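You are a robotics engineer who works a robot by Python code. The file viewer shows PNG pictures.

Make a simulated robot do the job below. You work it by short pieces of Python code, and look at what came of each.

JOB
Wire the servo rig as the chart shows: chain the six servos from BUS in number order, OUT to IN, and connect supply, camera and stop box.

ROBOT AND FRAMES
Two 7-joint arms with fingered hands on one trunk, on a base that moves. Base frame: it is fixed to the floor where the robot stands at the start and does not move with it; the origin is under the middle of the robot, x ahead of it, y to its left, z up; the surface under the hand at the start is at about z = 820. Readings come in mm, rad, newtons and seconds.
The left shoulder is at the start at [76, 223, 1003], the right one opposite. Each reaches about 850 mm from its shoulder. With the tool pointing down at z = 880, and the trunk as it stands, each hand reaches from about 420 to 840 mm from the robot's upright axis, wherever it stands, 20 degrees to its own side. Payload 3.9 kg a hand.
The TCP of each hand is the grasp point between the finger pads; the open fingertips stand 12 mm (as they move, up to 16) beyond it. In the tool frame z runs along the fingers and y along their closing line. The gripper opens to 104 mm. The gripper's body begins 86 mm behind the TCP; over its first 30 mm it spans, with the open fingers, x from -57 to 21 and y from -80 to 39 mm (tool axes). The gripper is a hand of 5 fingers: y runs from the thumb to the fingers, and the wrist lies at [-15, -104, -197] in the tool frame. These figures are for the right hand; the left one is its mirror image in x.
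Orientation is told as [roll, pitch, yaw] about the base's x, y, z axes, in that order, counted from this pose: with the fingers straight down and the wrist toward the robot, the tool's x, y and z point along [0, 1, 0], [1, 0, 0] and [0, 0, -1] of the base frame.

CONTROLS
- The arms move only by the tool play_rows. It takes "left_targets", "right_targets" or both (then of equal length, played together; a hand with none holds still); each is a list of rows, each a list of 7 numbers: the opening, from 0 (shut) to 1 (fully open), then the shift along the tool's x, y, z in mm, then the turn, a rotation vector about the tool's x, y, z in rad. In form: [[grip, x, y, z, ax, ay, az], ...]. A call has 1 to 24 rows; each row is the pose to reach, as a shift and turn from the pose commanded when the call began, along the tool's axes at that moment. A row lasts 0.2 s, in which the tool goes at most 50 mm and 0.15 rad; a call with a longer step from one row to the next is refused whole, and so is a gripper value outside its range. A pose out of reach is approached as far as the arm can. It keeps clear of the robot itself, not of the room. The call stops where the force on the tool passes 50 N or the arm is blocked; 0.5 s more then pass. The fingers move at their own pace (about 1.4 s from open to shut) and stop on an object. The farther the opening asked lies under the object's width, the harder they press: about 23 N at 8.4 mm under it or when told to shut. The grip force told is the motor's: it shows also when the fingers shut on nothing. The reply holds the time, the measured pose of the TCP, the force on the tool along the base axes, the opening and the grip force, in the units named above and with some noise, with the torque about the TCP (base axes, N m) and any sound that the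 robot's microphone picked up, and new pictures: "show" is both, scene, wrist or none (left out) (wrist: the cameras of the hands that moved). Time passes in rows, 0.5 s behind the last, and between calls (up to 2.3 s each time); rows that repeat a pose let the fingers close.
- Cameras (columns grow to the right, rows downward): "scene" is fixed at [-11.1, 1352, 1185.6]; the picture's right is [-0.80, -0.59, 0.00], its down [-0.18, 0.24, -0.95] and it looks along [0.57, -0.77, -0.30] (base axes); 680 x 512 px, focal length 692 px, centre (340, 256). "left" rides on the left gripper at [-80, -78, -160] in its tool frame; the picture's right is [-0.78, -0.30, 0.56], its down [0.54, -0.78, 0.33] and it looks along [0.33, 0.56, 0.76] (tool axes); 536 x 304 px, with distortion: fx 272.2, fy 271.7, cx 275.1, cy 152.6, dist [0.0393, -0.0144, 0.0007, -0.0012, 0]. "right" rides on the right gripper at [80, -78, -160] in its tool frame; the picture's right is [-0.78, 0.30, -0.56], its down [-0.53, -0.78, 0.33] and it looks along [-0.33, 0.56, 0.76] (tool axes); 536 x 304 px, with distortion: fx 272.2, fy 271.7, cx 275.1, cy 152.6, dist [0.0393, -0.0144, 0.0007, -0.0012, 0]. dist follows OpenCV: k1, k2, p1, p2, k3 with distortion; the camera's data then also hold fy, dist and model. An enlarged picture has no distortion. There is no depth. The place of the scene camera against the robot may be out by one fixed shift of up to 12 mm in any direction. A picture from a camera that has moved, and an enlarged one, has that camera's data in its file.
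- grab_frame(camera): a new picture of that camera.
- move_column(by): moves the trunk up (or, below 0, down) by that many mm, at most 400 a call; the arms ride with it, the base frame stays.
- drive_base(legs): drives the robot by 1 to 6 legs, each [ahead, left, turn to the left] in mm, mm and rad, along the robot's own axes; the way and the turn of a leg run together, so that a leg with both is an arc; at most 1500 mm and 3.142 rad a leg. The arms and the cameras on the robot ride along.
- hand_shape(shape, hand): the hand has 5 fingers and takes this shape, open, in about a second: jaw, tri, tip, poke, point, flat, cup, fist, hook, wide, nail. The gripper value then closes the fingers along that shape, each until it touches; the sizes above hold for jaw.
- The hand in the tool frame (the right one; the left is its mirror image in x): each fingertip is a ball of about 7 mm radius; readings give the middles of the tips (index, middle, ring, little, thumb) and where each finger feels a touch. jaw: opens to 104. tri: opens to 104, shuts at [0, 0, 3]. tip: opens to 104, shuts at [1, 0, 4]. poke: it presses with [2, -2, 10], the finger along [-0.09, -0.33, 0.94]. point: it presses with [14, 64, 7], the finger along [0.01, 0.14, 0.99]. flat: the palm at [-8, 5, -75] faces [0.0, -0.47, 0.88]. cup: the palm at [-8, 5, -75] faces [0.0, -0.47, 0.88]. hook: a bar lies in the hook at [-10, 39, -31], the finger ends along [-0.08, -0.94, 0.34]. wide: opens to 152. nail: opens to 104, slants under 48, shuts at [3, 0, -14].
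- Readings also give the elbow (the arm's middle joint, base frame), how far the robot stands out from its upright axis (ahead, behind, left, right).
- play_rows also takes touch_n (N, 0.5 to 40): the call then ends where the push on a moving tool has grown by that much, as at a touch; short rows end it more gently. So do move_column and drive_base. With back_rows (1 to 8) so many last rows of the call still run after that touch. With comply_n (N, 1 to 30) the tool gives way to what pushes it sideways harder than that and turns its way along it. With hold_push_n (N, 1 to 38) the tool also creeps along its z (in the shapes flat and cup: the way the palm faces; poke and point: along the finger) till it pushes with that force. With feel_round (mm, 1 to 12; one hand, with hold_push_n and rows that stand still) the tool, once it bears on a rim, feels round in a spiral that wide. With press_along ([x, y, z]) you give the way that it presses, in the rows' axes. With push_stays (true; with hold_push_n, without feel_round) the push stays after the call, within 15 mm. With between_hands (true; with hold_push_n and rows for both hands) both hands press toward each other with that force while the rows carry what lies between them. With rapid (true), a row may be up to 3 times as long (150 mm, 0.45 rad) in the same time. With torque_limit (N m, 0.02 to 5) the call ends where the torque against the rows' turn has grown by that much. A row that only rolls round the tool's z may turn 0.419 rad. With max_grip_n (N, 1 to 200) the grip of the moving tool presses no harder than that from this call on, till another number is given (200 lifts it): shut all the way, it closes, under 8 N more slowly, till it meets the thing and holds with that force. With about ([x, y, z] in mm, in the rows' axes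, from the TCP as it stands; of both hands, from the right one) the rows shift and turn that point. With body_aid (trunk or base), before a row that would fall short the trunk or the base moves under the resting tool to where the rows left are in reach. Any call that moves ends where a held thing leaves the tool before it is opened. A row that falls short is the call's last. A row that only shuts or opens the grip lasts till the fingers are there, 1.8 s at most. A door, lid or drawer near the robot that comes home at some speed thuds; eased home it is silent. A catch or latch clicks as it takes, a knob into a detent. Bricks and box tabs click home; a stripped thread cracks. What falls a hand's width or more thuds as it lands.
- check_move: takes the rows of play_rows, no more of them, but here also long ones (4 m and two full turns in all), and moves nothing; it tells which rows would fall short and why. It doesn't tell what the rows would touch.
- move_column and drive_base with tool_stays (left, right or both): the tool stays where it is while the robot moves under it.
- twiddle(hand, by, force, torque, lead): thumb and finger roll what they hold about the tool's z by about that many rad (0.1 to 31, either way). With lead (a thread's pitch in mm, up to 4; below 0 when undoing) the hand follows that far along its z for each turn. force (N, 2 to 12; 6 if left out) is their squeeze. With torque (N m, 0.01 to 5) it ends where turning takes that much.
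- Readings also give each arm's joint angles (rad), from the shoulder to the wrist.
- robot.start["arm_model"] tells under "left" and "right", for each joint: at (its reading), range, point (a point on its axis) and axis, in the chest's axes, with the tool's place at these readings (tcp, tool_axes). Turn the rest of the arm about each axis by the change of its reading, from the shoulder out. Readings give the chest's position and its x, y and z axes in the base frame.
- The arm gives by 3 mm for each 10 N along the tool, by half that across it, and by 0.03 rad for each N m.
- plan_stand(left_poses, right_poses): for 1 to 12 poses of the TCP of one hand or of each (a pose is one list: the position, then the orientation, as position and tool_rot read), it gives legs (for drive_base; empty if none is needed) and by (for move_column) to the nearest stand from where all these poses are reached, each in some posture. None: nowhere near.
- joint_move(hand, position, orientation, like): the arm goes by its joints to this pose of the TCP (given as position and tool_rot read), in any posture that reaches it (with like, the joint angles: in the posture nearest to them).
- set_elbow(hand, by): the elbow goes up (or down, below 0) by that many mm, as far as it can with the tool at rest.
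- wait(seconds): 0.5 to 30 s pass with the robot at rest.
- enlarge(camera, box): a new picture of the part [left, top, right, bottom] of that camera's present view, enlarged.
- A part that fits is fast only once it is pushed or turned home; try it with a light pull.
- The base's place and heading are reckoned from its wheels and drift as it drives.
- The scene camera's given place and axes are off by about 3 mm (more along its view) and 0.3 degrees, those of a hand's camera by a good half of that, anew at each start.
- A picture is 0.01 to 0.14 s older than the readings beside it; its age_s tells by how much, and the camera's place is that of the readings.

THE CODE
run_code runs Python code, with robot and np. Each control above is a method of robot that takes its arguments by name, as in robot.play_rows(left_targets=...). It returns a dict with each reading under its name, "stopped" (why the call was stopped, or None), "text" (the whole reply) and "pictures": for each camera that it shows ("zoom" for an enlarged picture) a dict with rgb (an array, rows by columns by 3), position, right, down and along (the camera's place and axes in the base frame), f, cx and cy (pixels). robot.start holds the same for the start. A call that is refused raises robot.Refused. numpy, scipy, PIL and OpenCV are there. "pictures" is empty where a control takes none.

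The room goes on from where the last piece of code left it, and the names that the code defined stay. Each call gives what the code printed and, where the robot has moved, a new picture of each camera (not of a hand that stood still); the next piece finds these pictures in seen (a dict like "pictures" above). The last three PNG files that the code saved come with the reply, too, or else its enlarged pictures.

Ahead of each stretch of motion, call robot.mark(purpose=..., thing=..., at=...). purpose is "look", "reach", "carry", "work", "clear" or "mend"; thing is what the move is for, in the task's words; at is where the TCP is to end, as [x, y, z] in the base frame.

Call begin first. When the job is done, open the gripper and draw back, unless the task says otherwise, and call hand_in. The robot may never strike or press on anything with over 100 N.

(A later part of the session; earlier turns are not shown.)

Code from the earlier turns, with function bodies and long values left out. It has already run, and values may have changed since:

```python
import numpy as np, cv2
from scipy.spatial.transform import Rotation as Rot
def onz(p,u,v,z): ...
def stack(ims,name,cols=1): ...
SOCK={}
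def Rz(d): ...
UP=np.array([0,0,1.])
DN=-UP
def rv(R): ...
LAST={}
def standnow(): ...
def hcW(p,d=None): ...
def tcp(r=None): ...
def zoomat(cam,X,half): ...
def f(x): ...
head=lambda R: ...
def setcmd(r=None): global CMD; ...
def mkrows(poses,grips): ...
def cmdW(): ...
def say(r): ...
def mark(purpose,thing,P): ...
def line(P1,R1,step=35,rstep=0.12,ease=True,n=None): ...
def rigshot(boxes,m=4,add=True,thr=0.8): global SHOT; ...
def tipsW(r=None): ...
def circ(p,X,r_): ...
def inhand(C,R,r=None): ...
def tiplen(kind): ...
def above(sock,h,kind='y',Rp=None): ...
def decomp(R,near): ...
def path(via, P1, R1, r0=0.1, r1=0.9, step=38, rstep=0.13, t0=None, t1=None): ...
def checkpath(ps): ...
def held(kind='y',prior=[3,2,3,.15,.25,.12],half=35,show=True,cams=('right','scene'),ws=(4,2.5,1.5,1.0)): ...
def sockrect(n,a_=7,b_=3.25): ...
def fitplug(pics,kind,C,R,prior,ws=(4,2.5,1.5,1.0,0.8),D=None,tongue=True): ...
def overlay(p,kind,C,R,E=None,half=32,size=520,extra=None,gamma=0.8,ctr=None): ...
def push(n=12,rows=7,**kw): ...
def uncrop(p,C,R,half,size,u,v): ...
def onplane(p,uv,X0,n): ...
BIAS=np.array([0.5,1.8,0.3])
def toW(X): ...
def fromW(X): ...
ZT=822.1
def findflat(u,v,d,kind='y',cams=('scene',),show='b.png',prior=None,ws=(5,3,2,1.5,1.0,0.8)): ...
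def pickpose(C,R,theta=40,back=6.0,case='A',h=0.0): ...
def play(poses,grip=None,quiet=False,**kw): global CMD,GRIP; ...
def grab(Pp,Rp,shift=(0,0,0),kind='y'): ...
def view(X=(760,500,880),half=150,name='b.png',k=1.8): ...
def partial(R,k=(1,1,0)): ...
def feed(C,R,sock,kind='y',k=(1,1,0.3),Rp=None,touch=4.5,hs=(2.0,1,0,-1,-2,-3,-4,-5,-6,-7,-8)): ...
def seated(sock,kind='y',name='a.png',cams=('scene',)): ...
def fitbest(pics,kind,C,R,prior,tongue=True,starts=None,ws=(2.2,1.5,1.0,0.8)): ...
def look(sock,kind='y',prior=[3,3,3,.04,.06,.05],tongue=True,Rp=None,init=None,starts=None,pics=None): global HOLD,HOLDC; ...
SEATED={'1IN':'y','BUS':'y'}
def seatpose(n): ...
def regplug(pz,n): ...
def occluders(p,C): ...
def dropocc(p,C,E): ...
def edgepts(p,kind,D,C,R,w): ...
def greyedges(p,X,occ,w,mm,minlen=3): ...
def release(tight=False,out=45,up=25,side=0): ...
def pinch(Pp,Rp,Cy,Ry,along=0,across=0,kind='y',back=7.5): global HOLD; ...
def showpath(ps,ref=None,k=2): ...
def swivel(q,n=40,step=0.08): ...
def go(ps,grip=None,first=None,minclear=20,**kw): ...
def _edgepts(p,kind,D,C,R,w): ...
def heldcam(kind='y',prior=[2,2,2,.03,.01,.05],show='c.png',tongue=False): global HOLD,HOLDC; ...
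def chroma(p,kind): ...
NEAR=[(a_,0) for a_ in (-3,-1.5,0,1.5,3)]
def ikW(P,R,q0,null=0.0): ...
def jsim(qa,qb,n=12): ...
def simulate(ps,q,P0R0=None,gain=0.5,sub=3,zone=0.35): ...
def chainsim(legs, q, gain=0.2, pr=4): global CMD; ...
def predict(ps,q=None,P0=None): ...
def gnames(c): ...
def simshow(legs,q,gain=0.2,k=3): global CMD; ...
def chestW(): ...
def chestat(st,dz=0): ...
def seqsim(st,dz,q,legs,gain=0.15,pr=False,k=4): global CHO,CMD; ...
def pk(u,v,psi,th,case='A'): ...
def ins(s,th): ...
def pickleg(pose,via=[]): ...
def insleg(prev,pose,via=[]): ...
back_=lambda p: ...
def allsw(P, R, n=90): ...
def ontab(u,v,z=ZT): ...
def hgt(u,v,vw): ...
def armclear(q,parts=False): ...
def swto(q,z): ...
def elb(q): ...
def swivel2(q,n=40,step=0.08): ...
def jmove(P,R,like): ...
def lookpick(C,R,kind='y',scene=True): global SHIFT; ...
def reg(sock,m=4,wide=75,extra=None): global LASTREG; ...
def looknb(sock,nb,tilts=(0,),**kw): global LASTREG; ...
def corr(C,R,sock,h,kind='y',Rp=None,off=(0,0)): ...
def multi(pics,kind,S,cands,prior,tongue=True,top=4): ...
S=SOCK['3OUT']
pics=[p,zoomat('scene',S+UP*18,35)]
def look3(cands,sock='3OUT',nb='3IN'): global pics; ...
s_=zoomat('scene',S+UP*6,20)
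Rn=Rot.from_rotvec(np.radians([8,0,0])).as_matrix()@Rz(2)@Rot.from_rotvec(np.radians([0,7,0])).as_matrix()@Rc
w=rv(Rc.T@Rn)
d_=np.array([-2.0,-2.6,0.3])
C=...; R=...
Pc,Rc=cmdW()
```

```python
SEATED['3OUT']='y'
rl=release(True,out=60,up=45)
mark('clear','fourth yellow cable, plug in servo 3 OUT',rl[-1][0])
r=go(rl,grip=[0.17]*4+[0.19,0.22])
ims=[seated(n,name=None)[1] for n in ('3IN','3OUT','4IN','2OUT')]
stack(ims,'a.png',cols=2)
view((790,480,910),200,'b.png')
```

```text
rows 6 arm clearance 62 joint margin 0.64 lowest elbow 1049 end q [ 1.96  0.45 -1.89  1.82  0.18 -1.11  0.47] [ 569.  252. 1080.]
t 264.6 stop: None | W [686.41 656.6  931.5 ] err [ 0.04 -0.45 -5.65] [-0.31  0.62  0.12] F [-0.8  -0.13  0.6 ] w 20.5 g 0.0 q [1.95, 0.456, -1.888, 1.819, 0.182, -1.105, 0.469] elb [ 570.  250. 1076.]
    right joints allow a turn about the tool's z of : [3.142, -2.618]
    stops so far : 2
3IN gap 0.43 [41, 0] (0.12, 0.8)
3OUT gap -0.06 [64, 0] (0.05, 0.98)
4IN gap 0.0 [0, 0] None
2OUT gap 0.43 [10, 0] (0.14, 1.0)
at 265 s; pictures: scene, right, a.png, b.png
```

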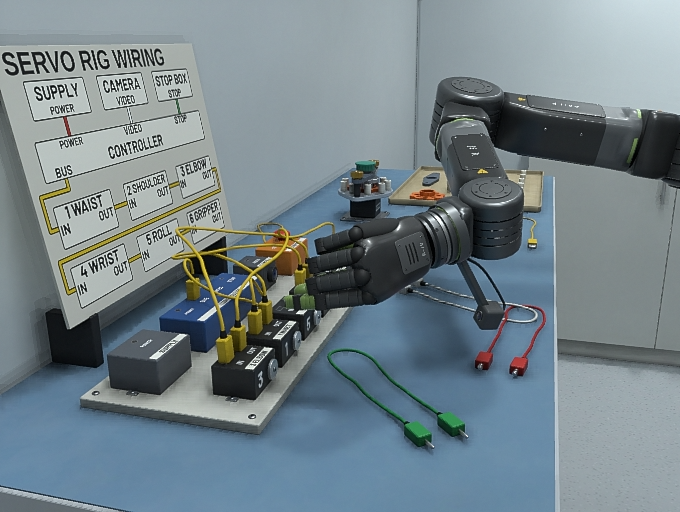

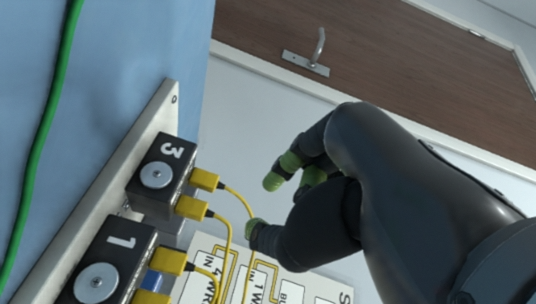

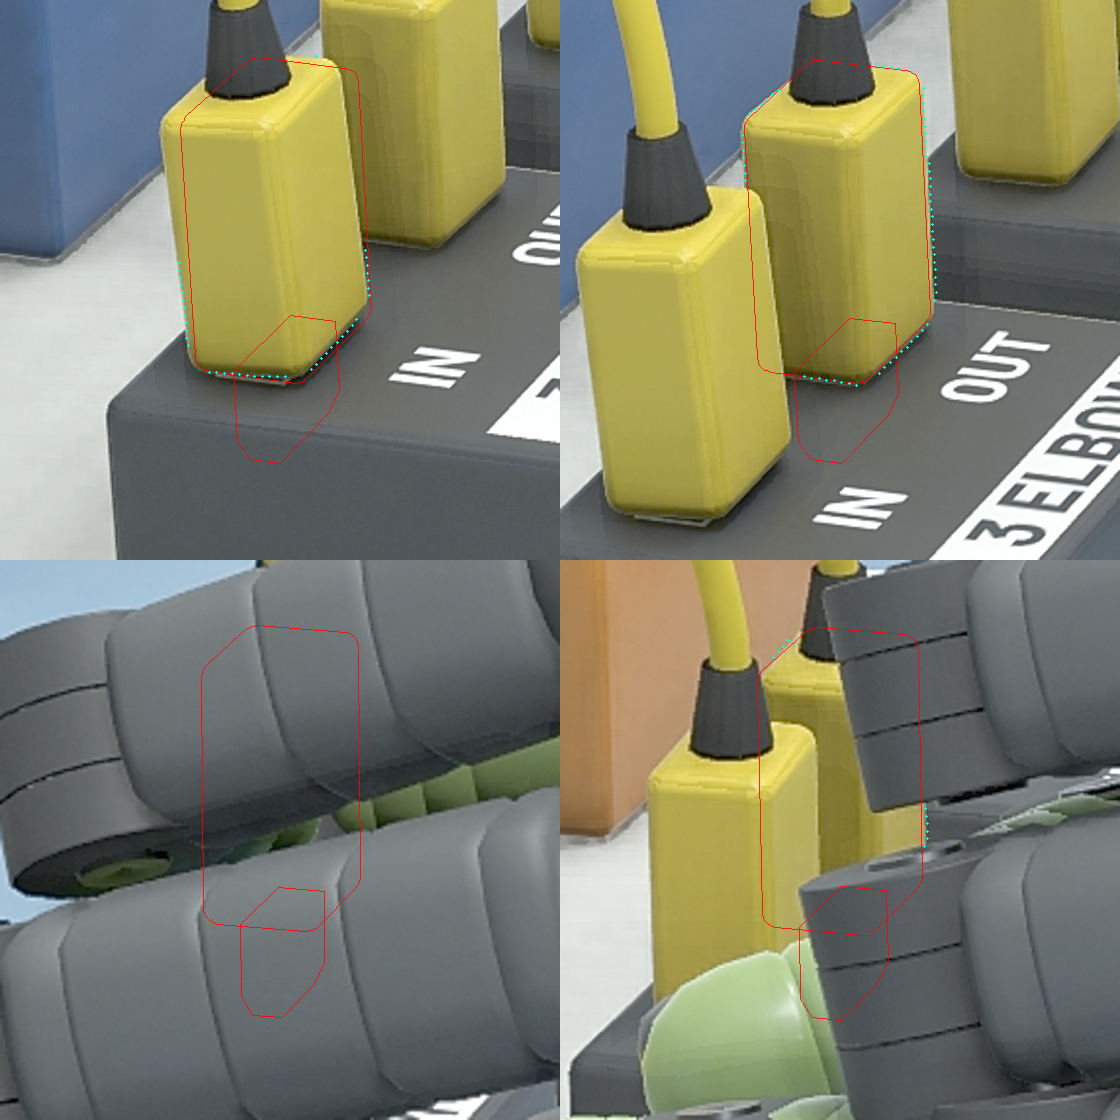

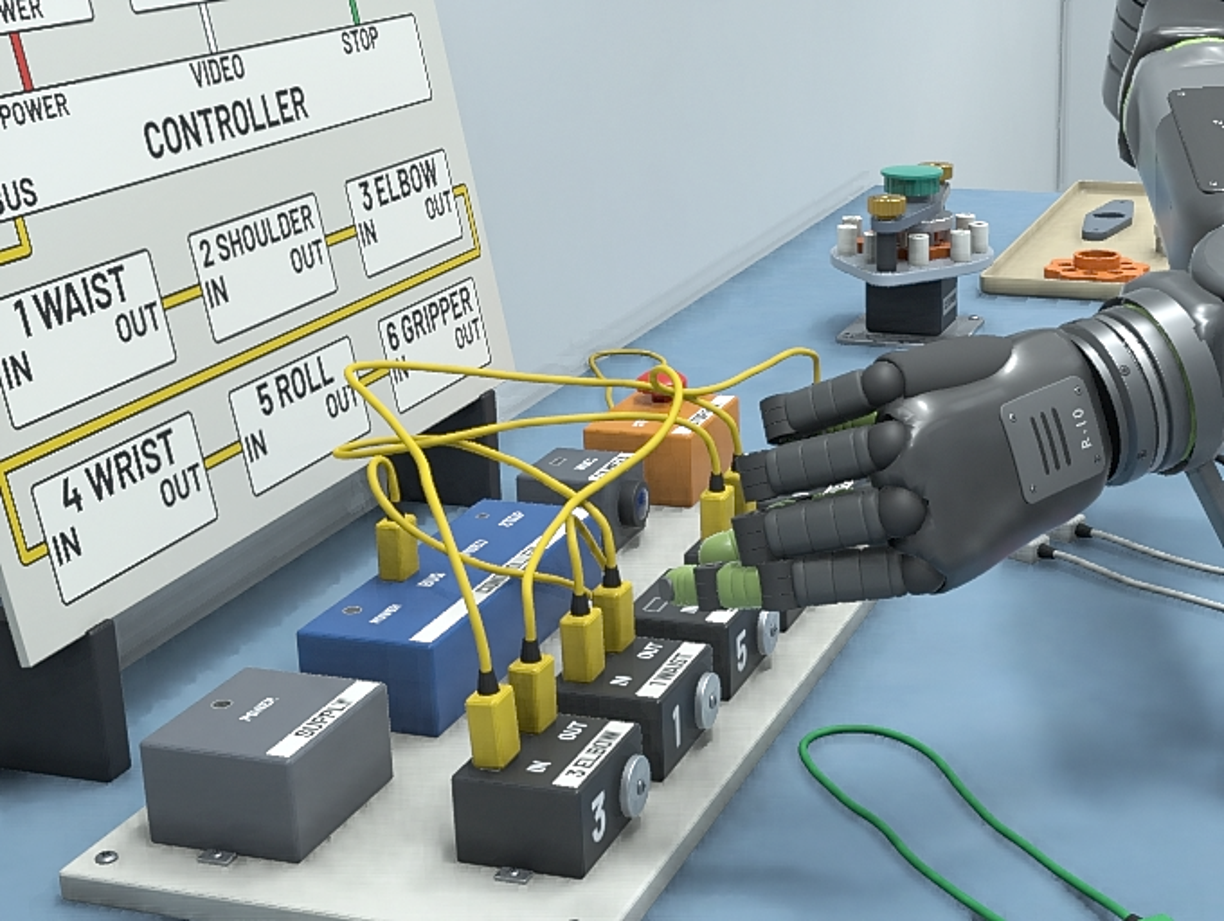

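```python
c_now,Cm_now=chestW(); s_now=standnow(); q_=np.array(LAST['right_joint angles'])
Pp,Rp=pk(873,165,112,26); Pi,Ri=ins('4OUT',26)
L_=[([[668,560,945],[665,380,955],[740,200,965]],Pp+[-6,-4,85],Rp,dict(r0=.45,r1=.97,t0=.15,t1=.97)),([],Pp,Rp,{}),([Pp+[-5,0,45],[800,185,930],Pi+[-22,-30,38]],Pi+UP*20,Ri,dict(r0=.15,r1=.88)),([],Pi,Ri,{})]
o=seqsim(s_now,0,q_,L_,gain=0.3,pr=True,k=3)
```

```text
leg 22
   [681. 633. 936.] [182. -72.] [ 1.97  0.51 -1.89  1.9   0.18 -1.13  0.47] [ 572.  231. 1078.] 111 0.61
   [667. 523. 948.] [182. -68.] [ 2.07  0.86 -1.92  2.23  0.26 -1.09  0.42] [ 557.  116. 1088.] 133 0.29
   [665. 412. 953.] [180. -47.] [ 2.33  1.27 -1.96  2.28  0.96 -0.83  0.02] [ 492.   -4. 1083.] 120 0.24
   [673. 325. 958.] [171. -27.] [ 2.46  1.44 -1.94  2.1   1.54 -1.02 -0.3 ] [ 456.  -43. 1061.] 99 0.41
   [701. 254. 963.] [155. -11.] [ 2.49  1.48 -1.92  1.86  1.72 -1.21 -0.27] [ 447.  -51. 1054.] 94 0.47
   [736. 204. 965.] [138.   4.] [ 2.48  1.48 -1.93  1.59  1.83 -1.29 -0.16] [ 449.  -50. 1055.] 95 0.48
   [791. 170. 952.] [121.  18.] [ 2.41  1.42 -1.97  1.29  1.97 -1.21 -0.07] [ 461.  -39. 1061.] 98 0.56
   [871. 151. 920.] [112.  26.] [ 2.16  1.21 -1.98  0.79  2.3  -1.13 -0.27] [ 509.   14. 1070.] 90 0.56
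leg 4
   [872. 152. 904.] [112.  26.] [ 2.12  1.21 -1.98  0.79  2.33 -1.1  -0.29] [ 509.   14. 1065.] 89 0.54
   [877. 155. 835.] [112.  26.] [ 1.93  1.2  -1.96  0.77  2.46 -0.98 -0.41] [ 516.   20. 1041.] 56 0.4
leg 19
   [876. 155. 855.] [112.  26.] [ 1.99  1.21 -1.97  0.79  2.42 -1.01 -0.36] [ 514.   17. 1048.] 71 0.45
   [851. 161. 907.] [122.  13.] [ 2.24  1.26 -2.03  1.02  2.09 -1.08 -0.32] [ 497.   -0. 1073.] 108 0.53
   [819. 175. 926.] [135.  -4.] [ 2.4   1.35 -2.05  1.35  1.79 -1.1  -0.33] [ 474.  -25. 1072.] 108 0.51
   [791. 190. 930.] [148. -22.] [ 2.47  1.47 -2.05  1.67  1.53 -1.06 -0.4 ] [ 451.  -48. 1053.] 93 0.5
   [759. 208. 930.] [161. -39.] [ 2.48  1.62 -2.04  1.97  1.3  -0.96 -0.51] [ 420.  -71. 1021.] 79 0.48
   [729. 234. 929.] [174. -56.] [ 2.46  1.78 -2.08  2.2   1.1  -0.76 -0.67] [383. -88. 987.] 78 0.31
   [746. 277. 910.] [180. -64.] [ 2.45  1.69 -2.26  2.18  0.79 -0.51 -0.52] [ 405.  -78. 1003.] 72 0.3
leg 2
   [746. 277. 890.] [180. -64.] [ 2.42  1.68 -2.31  2.17  0.67 -0.46 -0.43] [ 405.  -78. 1003.] 68 0.26
at 265 s; pictures: none, as the robot has not moved
```

```python
mark('reach','fifth yellow cable, first plug',Pp)
ps=path(*L_[0][:3],**L_[0][3])
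r=go(ps,grip=0.23)
if r is not None and r['stopped'] is None:
    Cy,Ry=findflat(873,165,112,'y',cams=('right',),show='a.png')
    Cb,Rb=findflat(909,193,112,'y',cams=('right',),show='b.png')
    ims=[seated(n,name=None)[1] for n in ('4IN','2OUT','2IN','1OUT')]; stack(ims,'c.png',cols=2)
```

```text
rows 22 arm clearance 90 joint margin 0.22 lowest elbow 1052 end q [ 2.13  1.21 -1.93  0.77  2.27 -1.15 -0.27] [ 510.   15. 1068.]
t 270.2 stop: None | W [870.93 149.81 917.9 ] err [ 0.39 -1.09 -1.76] [ 0.24 -0.09  0.17] F [ 0.37 -0.45 -0.1 ] w 22.3 g 0.0 q [2.028, 1.227, -1.758, 0.785, 2.189, -1.161, -0.244] elb [ 509.   13. 1058.]
    right joints allow a turn about the tool's z of : [1.571, -0.349]
    stops so far : 2
plug [873.6  165.23 827.75] 110.7 [0, 6] (0.03, 1.0)
plug [914.59 193.76 827.74] 111.2 [89, 32] (0.07, 1.0)
4IN gap 0.15 [85, 0] (0.09, 1.0)
2OUT gap 0.35 [50, 0] (0.06, 0.94)
2IN gap 0.37 [59, 0] (0.08, 0.92)
1OUT gap 0.07 [53, 0] (0.03, 1.0)
at 270 s; pictures: scene, right, a.png, b.png, c.png
```

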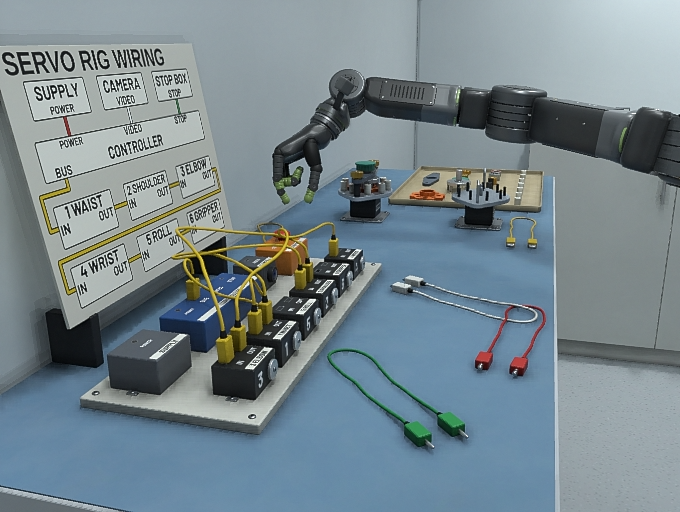

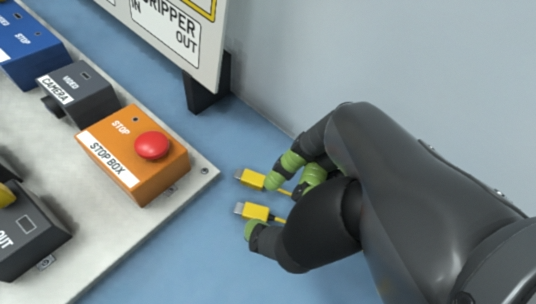

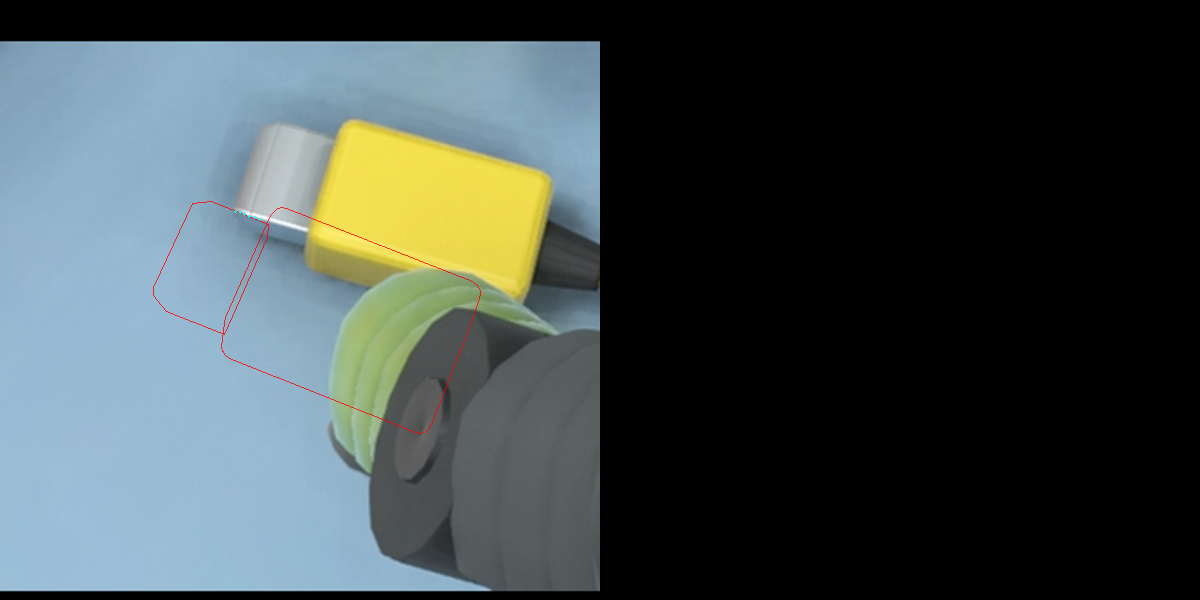

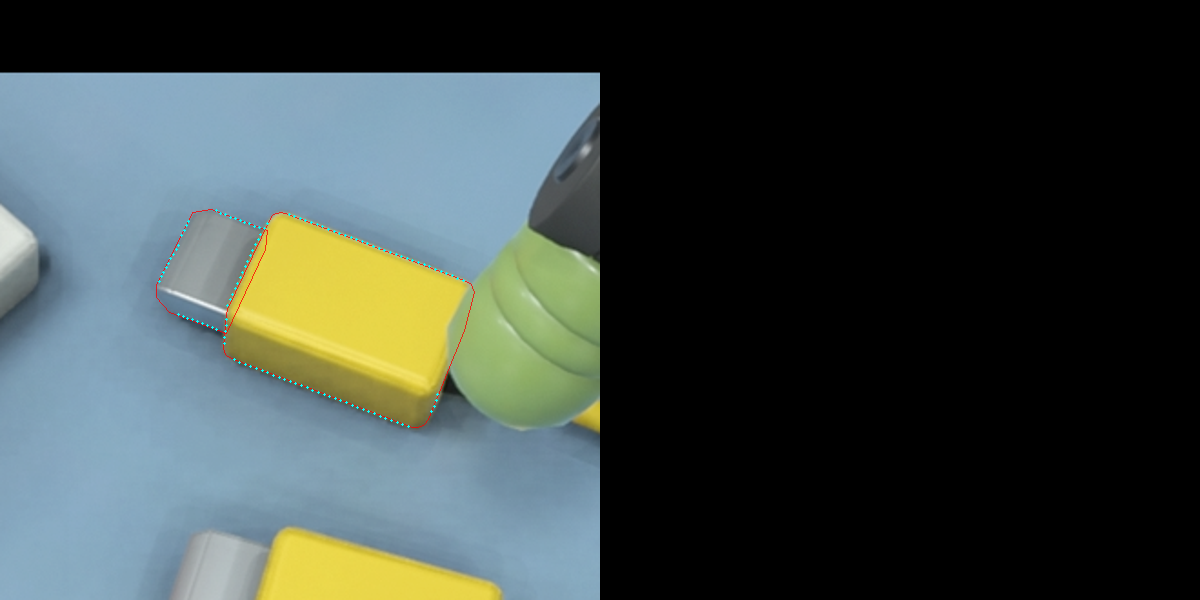

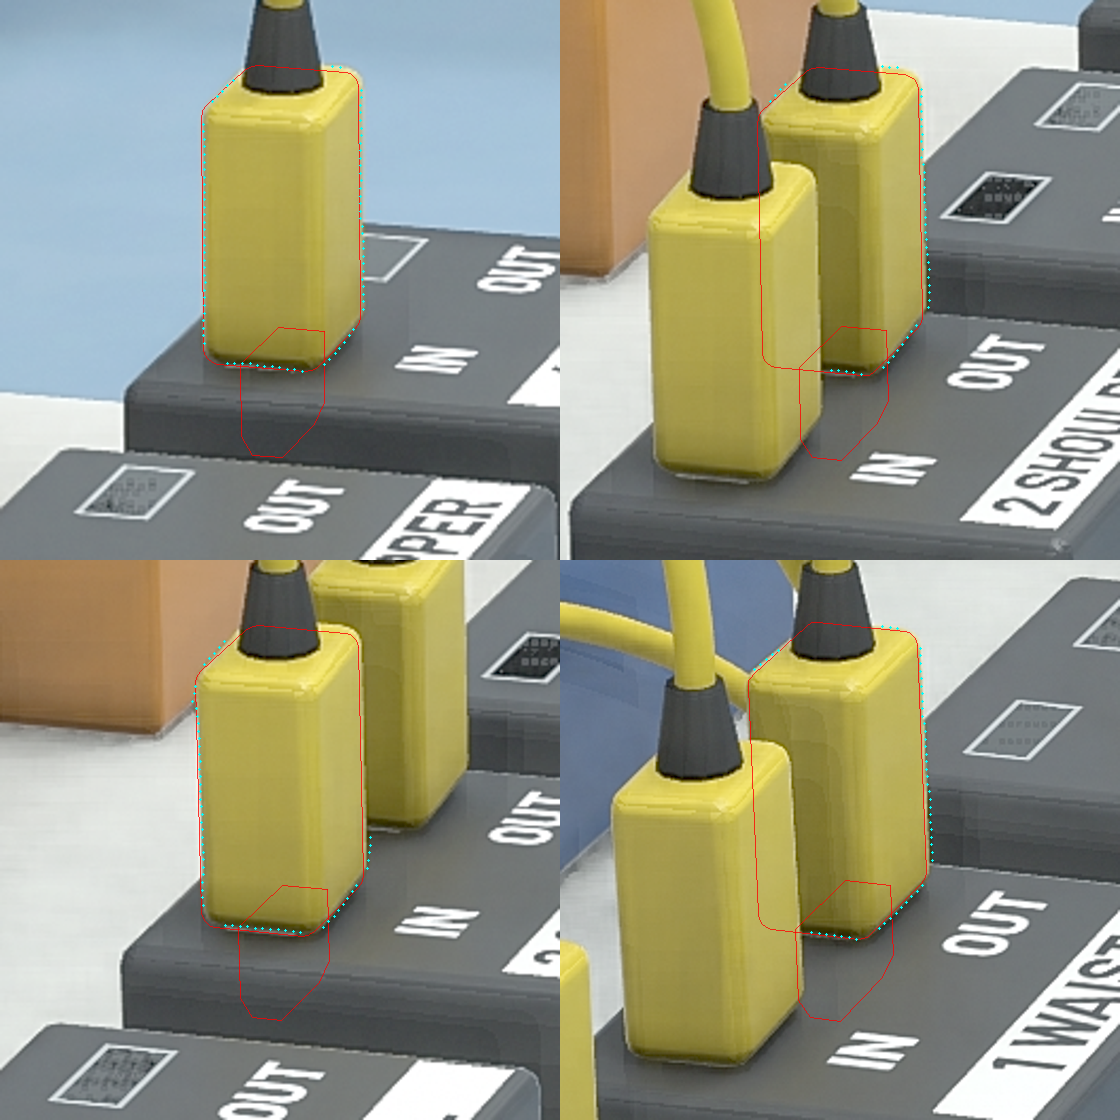

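```python
pr=hcW(seen['right']); g0=onz(pr,255,211,ZT+6); print(g0)
Cy,Ry=findflat(g0[0],g0[1],106,'y',cams=('right',),show='a.png')
Cy=Cy+BIAS*[1,1,0]
Pp,Rp=pickpose(Cy,Ry,26,6.5,'A'); print(Pp)
ps=path([],Pp+UP*16,Rp,r0=0,r1=.7); print(predict(ps+[(Pp,Rp)])[1:],checkpath(ps+[(Pp,Rp)]))
```

```text
[889.39 168.17 828.1 ]
plug [888.1  166.62 827.74] 116.8 [70, 35] (0.1, 0.9)
[892.29 160.   834.66]
(np.float64(57.41256478032609), np.float64(0.39114037703154725)) every row is in reach
at 270 s; pictures: scene, a.png
```

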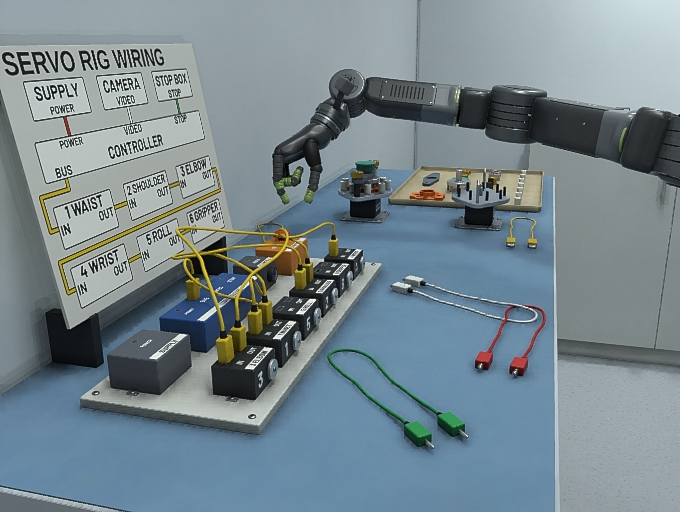

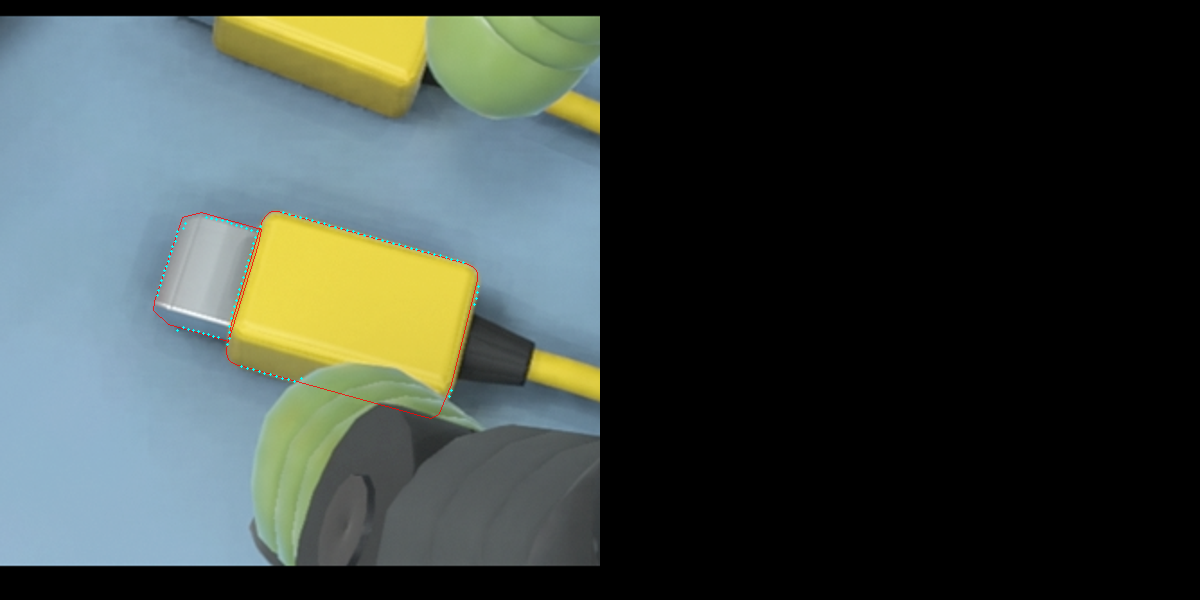

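```python
mark('reach','fifth yellow cable, first plug',Pp)
r=go(ps,grip=0.22)
Cy,Ry=lookpick(Cy,Ry,scene=False)
```

```text
rows 3 arm clearance 60 joint margin 0.4 lowest elbow 1029 end q [ 1.79  1.04 -1.7   0.43  2.38 -1.2  -0.54] [ 545.   64. 1029.]
t 271.3 stop: None | W [893.07 161.9  849.7 ] err [ 0.78  1.9  -0.96] [ 0.22  0.11 -0.46] F [-0.25  0.2   0.7 ] w 21.9 g 0.0 q [1.782, 1.045, -1.66, 0.445, 2.358, -1.201, -0.525] elb [ 543.   64. 1031.]
    right joints allow a turn about the tool's z of : [1.396, 0.0]
    stops so far : 2
hand camera sees plug at [887.22 166.55 827.75] 117.0 [70, 0] (0.04, 0.96)
pinch point in plug axes by hand camera [-5.93  0.12 18.86] heading error -0.7
at 271 s; pictures: scene, right, a.png
```

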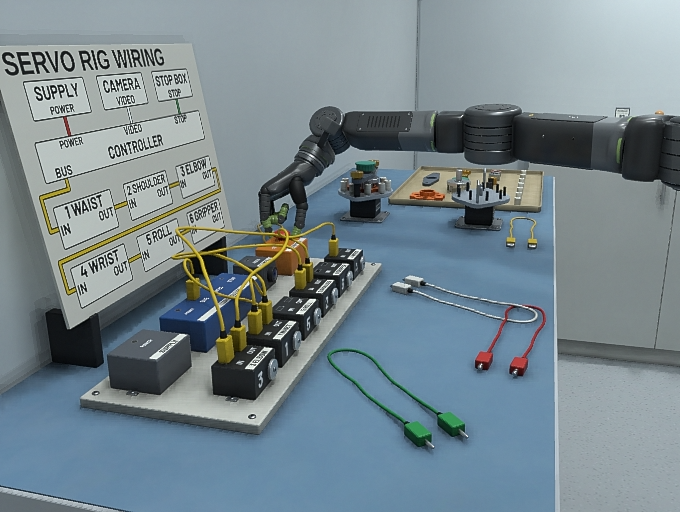

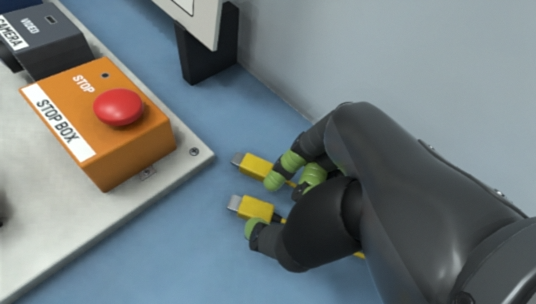

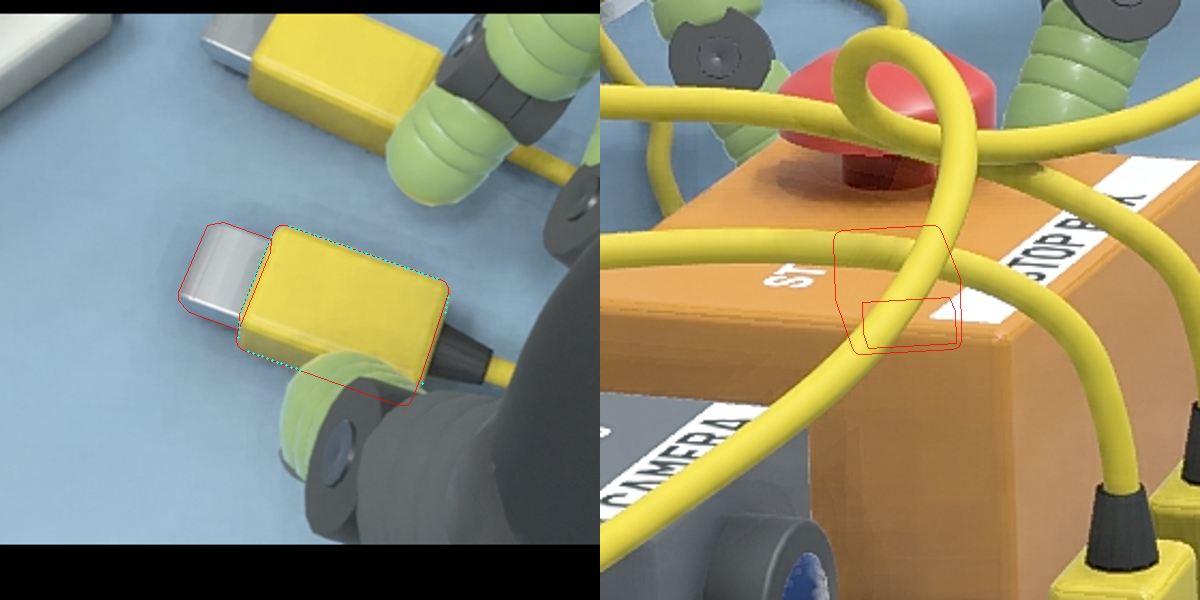

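```python
out=pinch(Pp,Rp,Cy,Ry,along=-0.9,across=0,kind='y',back=6.5)
P,Rt=tcp(); P1,R1=above('4OUT',14); print(P1,decomp(R1,80))
ps=path([P+[-6,-2,45],[810,172,925],[745,215,930],P1+[-22,-18,14]],P1,R1,r0=.12,r1=.88)
o,cl,mg=predict(ps+[(P1-UP*25,R1)]); print(len(ps),cl,mg,[int(e[2]) for q,e in o[::2]],o[-1][0]); showpath(ps)
```

```text
t 274.0 stop: stopped in row 10 (right hand): the force on the tool changed by as much as was asked; the commanded pose now lies on the row's line, as far along as the tool got | W [891.09 160.28 832.  ] err [-2.39 -0.81  1.33] [-0.37  0.13  0.34] F [-1.07  0.29  0.6 ] w 24.6 g 0.0 q [1.737, 1.03, -1.637, 0.417, 2.367, -1.197, -0.565] elb [ 544.   72. 1021.]
    right_touch : [None, None, None, None, [-6.3, -21.2, 10.2]]
    right joints allow a turn about the tool's z of : [1.571, 0.0]
    stops so far : 2
    stopped in row 10 (right hand) : the force on the tool changed by as much as was asked; the commanded pose now lies on the row's line, as far along as the tool got
touch height error -2.7
t 275.5 stop: None | W [891.19 160.25 831.7 ] err [ 0.09 -0.03 -0.3 ] [ 0.1  -0.2   0.06] F [-0.03 -0.09  0.3 ] w 15.1 g 10.2 q [1.737, 1.031, -1.637, 0.419, 2.368, -1.196, -0.565] elb [ 544.   72. 1021.]
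    right_mean force : [-0.17, -0.2, 0.36]
    right_touch : [[1.7, 8.9, 3.4], None, None, None, [0.0, -7.3, 2.6]]
    right joints allow a turn about the tool's z of : [1.571, 0.0]
    stops so far : 2
[0.9, 13.2, 3.4] [0.4, -13.0, 1.8]
held (hand cam) [ 4.52 -0.23  6.94] [-179.7   -25.78   -1.54] [72, 0] (0.03, 0.82)
[747.32 277.24 910.4 ] (np.float64(179.62366780382763), np.float64(-64.21662702828372), array([-0.01,  0.  ,  0.02]))
18 60.28412982215718 0.2911614755348251 [1029, 1054, 1061, 1055, 1044, 1030, 1016, 1004, 1007, 1012] [ 2.15  1.66 -2.08  2.16  0.56 -0.42 -0.29]
18 every row is in reach
[885. 158. 879.] [119.  23.] cam [ 811.  131. 1057.] wrist [ 838.   29. 1055.] 
[861. 161. 903.] [127.  11.] cam [ 770.  153. 1075.] wrist [ 810.   57. 1094.] 
[834. 166. 918.] [136.  -1.] cam [ 719.  169. 1076.] wrist [ 768.   85. 1115.] 
[810. 172. 925.] [144. -13.] cam [ 671.  176. 1061.] wrist [ 723.  105. 1119.] 
[789. 181. 927.] [152. -26.] cam [ 627.  176. 1037.] wrist [ 676.  120. 1111.] 
[766. 195. 929.] [161. -37.] cam [ 588.  174. 1006.] wrist [ 629.  130. 1093.] 
[746. 214. 930.] [169. -50.] cam [561. 169. 971.] wrist [ 588.  135. 1067.] 
[728. 246. 927.] [178. -61.] cam [546. 175. 931.] wrist [ 558.  146. 1032.] 
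[747. 277. 910.] [180. -64.] cam [568. 201. 906.] wrist [ 576.  172. 1007.]
at 276 s; pictures: scene, right, c.png
```

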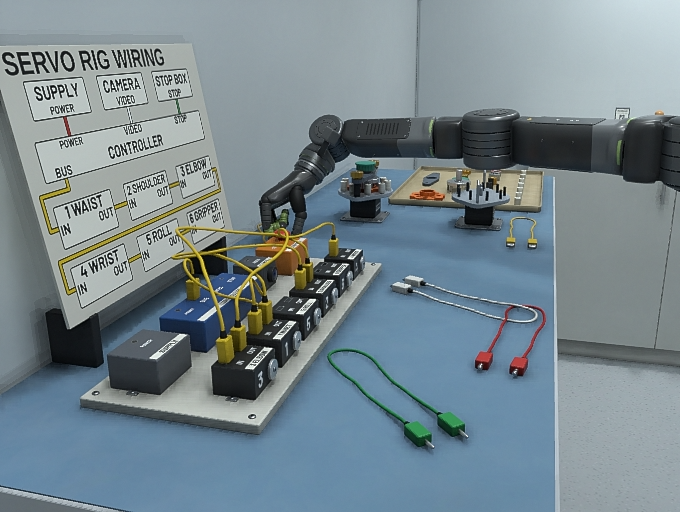

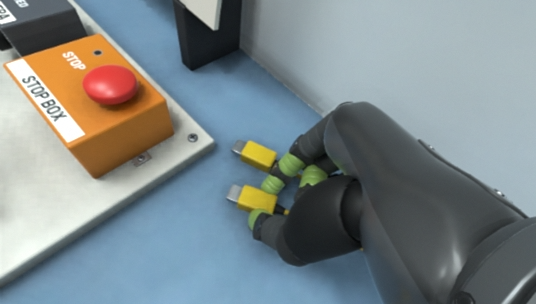

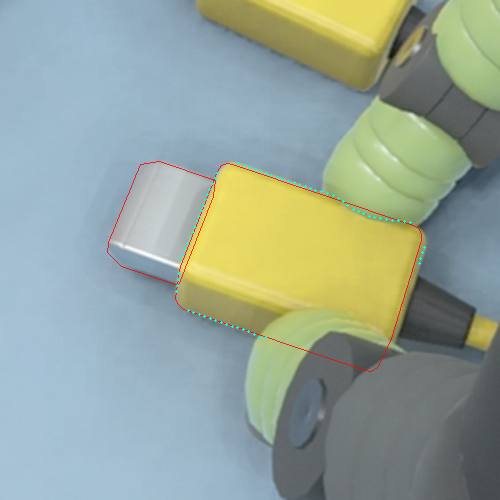

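```python
mark('carry','fifth yellow cable, plug to servo 4 OUT',P1)
r=go(ps)
LASTREG=np.array([-2.42,0.26,1.31,0,0,0])
if r is not None and r['stopped'] is None: C,R,pics,inf=look('4OUT',prior=[3,3,3,.02,.04,.04])
```

```text
rows 18 arm clearance 60 joint margin 0.29 lowest elbow 1002 end q [ 2.16  1.67 -2.    2.17  0.73 -0.47 -0.43] [ 407.  -81. 1014.]
t 279.6 stop: None | W [748.76 277.54 913.7 ] err [1.44 0.3  3.3 ] [ 0.27  0.32 -0.24] F [ 0.37  0.72 -0.5 ] w 15.9 g 10.4 q [2.021, 1.674, -1.827, 2.175, 0.787, -0.473, -0.449] elb [ 402.  -75. 1012.]
    right_touch : [[1.5, 9.8, 3.0], None, None, None, [0.4, -7.0, 2.4]]
    right joints allow a turn about the tool's z of : [0.0, -3.665]
    stops so far : 2
reg ['t6OUT', 't4IN', 't4OUT', 'l4', 't4OUT'] [-1.57 -0.57  0.42  0.76  0.14 -1.2 ] 0.09
  score 115 tip [-1.58 -0.54 16.47] turn [-2.37 -1.98  1.18] [63, 38, 29, 18] (0.13, 0.78)
  score 112 tip [-1.58 -0.53 16.47] turn [-2.36 -1.99  1.19] [62, 38, 29, 18] (0.12, 0.76)
  score 109 tip [-1.59 -0.54 16.47] turn [-2.3  -2.01  1.24] [62, 38, 29, 18] (0.12, 0.74)
held [ 6.21 -2.05  5.29] [-179.75  -24.13    0.78]
at 280 s; pictures: scene, right, a.png
```

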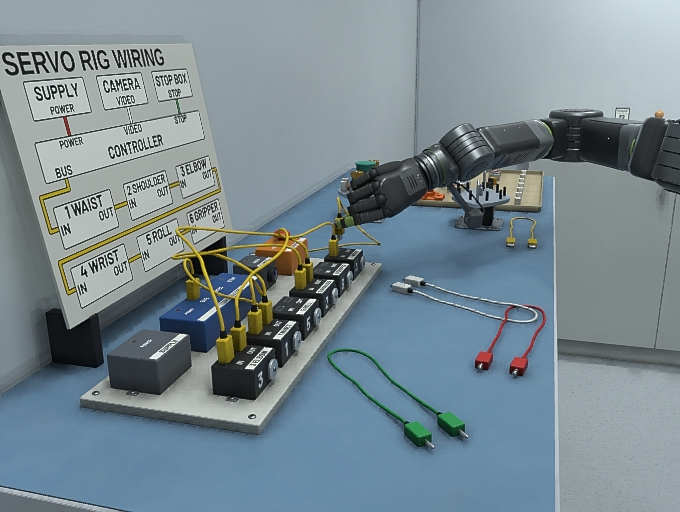

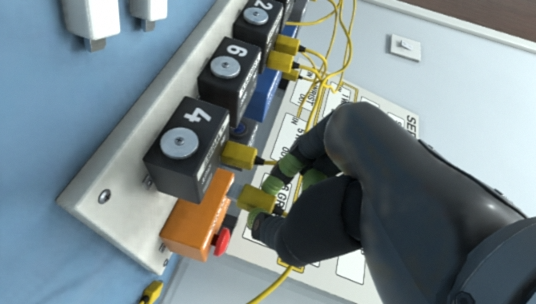

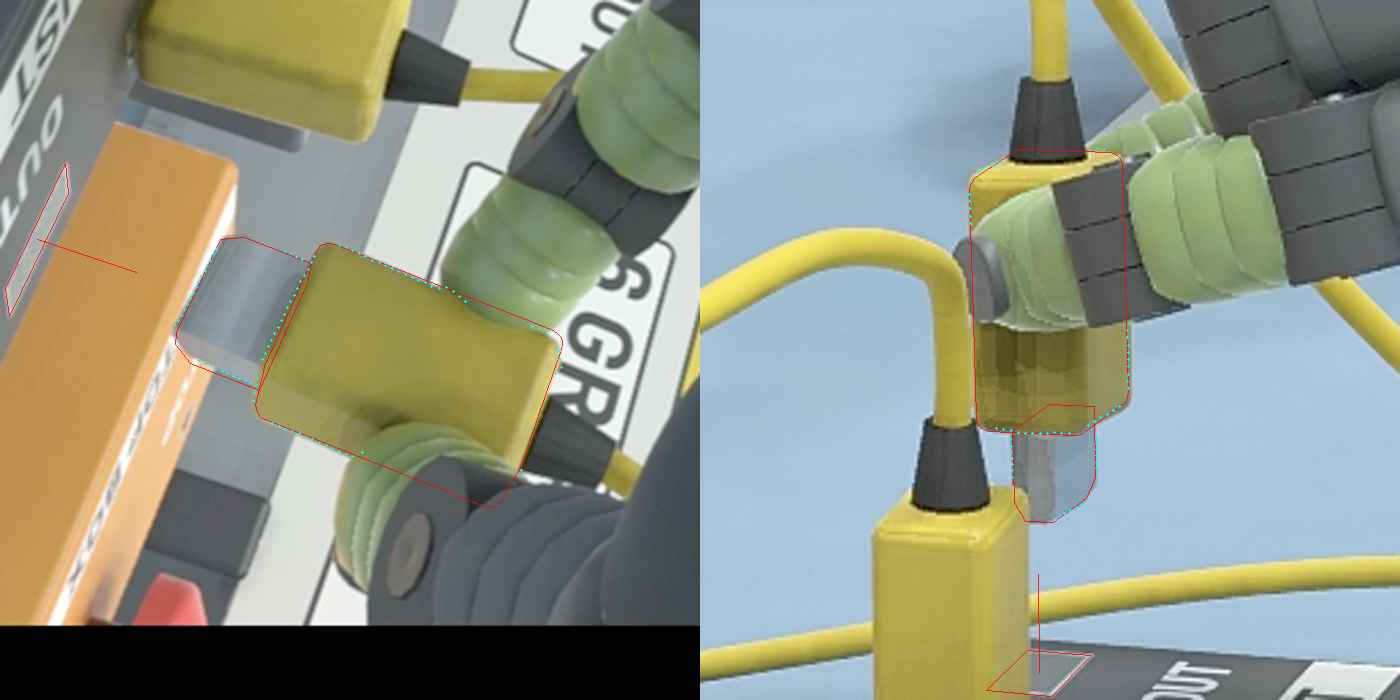

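```python
Pn,Rn=corr(C,R,'4OUT',3.2,Rp=partial(R,(.5,.8,.3)))
mark('work','fifth yellow cable, plug into servo 4 OUT',Pn-UP*12.2)
r=go(line(Pn,Rn,n=5))
C,R,pics,inf=looknb('4OUT','4IN',starts=NEAR,prior=[3,3,3,.02,.03,.03])
```

```text
rows 5 arm clearance 71 joint margin 0.33 lowest elbow 1010 end q [ 2.01  1.67 -1.87  2.18  0.65 -0.45 -0.37] [ 407.  -80. 1010.]
t 281.0 stop: None | W [748.3  278.03 900.8 ] err [-1.22 -0.65  0.44] [-0.2  -0.12  0.24] F [-0.35 -0.08 -0.1 ] w 13.8 g 10.6 q [2.002, 1.67, -1.868, 2.178, 0.653, -0.445, -0.375] elb [ 407.  -76. 1011.]
    right_touch : [[0.2, 9.4, 2.6], None, None, None, [-0.4, -6.5, 3.3]]
    right joints allow a turn about the tool's z of : [0.0, -3.491]
    stops so far : 2
neighbour seen at offset [ 0.62 -0.18 -0.19] [82, 0] (0.21, 0.68)
  score 103 tip [ 0.97 -1.33  3.65] turn [-0.61 -0.3   0.82] [69, 14, 35, 11] (0.1, 0.8)
  score 103 tip [ 0.98 -1.33  3.66] turn [-0.57 -0.33  0.85] [69, 14, 35, 11] (0.09, 0.8)
  score 102 tip [ 0.97 -1.33  3.65] turn [-0.54 -0.35  0.83] [69, 14, 35, 11] (0.11, 0.79)
held [ 5.33 -2.48  7.22] [-179.32  -24.1     0.36]
at 281 s; pictures: scene, right, c.png, a.png
```

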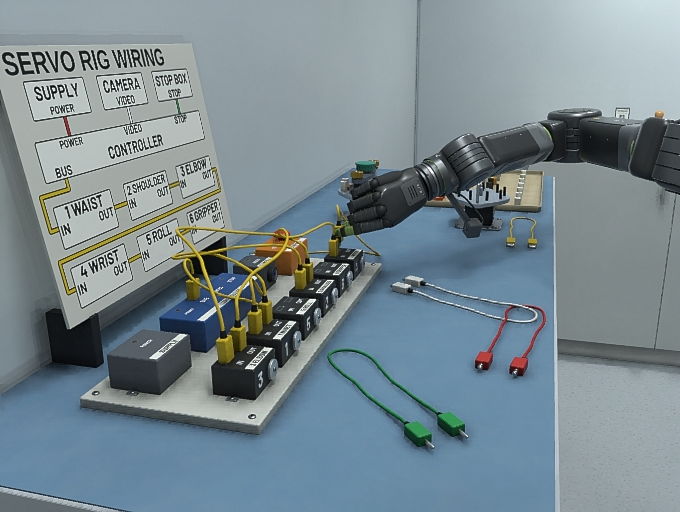

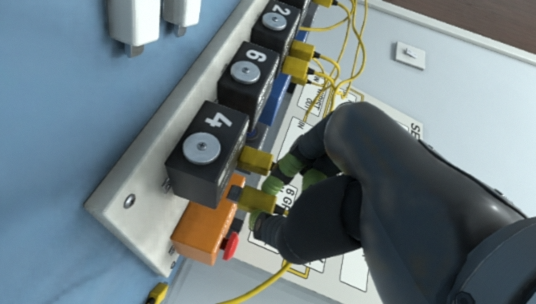

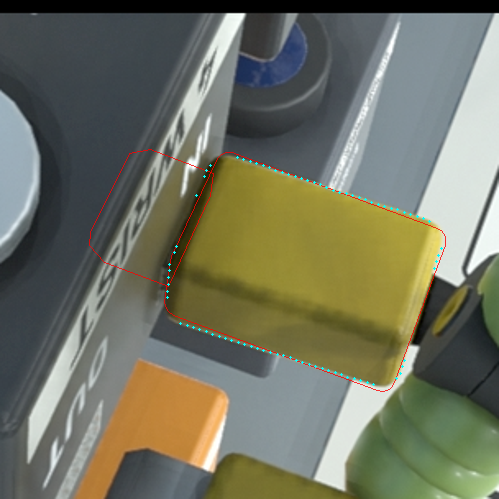

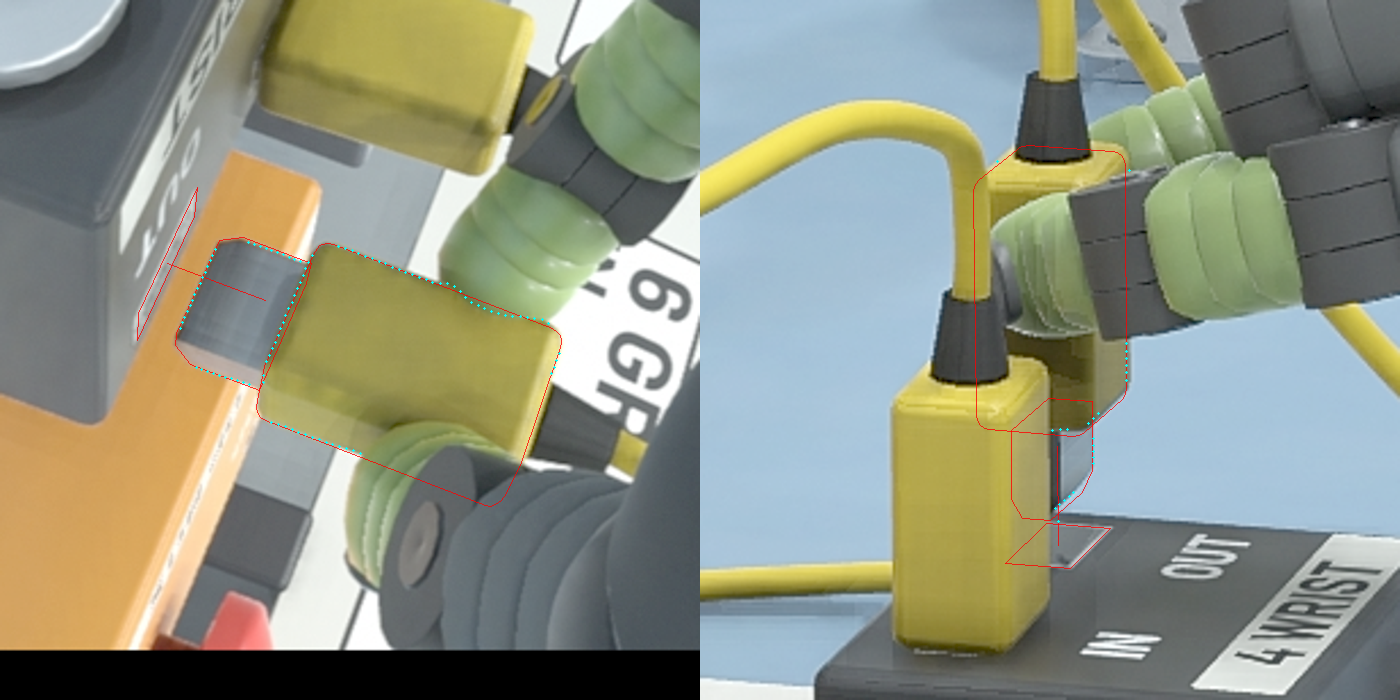

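```python
C=C+[-0.15,0.4,0.3]
d=feed(C,R,'4OUT',k=(.5,.7,.3),hs=(3,2,1,0,-1,-2,-3,-4,-5,-6,-7,-8))
if d<-1.7:
    r=push(14,rows=11); g,_=seated('4OUT',cams=('scene','right'))
else: view(SOCK['4OUT']+UP*15,40,k=1.5)
```

```text
t 283.7 stop: stopped in row 11 (right hand): the force on the tool changed by as much as was asked; the commanded pose now lies on the row's line, as far along as the tool got | W [748.71 280.01 892.1 ] err [1.34 0.91 3.28] [-0.09 -0.19 -0.19] F [ 0.21  0.56 -0.8 ] w 13.2 g 23.0 q [1.991, 1.663, -1.887, 2.18, 0.583, -0.438, -0.323] elb [ 408.  -76. 1011.]
    right_touch : [[1.5, 8.6, 3.4], None, None, None, [0.1, -5.8, 2.2]]
    right joints allow a turn about the tool's z of : [0.0, -3.491]
    stops so far : 2
    stopped in row 11 (right hand) : the force on the tool changed by as much as was asked; the commanded pose now lies on the row's line, as far along as the tool got
depth by arm -4.7
t 286.2 stop: None | W [746.63 280.14 879.3 ] err [ -2.08   0.13 -12.8 ] [ 0.12 -0.74  0.06] F [-2.54 -1.41 13.1 ] w 14.4 g 23.2 q [1.977, 1.658, -1.932, 2.175, 0.433, -0.408, -0.202] elb [ 410.  -78. 1010.]
    right_mean force : [-1.82, -1.07, 7.87]
    right_touch : [[2.2, 8.7, 3.0], None, None, None, [-1.1, -7.2, 2.2]]
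    right joints allow a turn about the tool's z of : [0.0, 0.0]
    heard : snap
    stops so far : 2
4OUT gap -1.12 [6, 0] (0.5, 0.33)
at 286 s; pictures: scene, right, a.png
```

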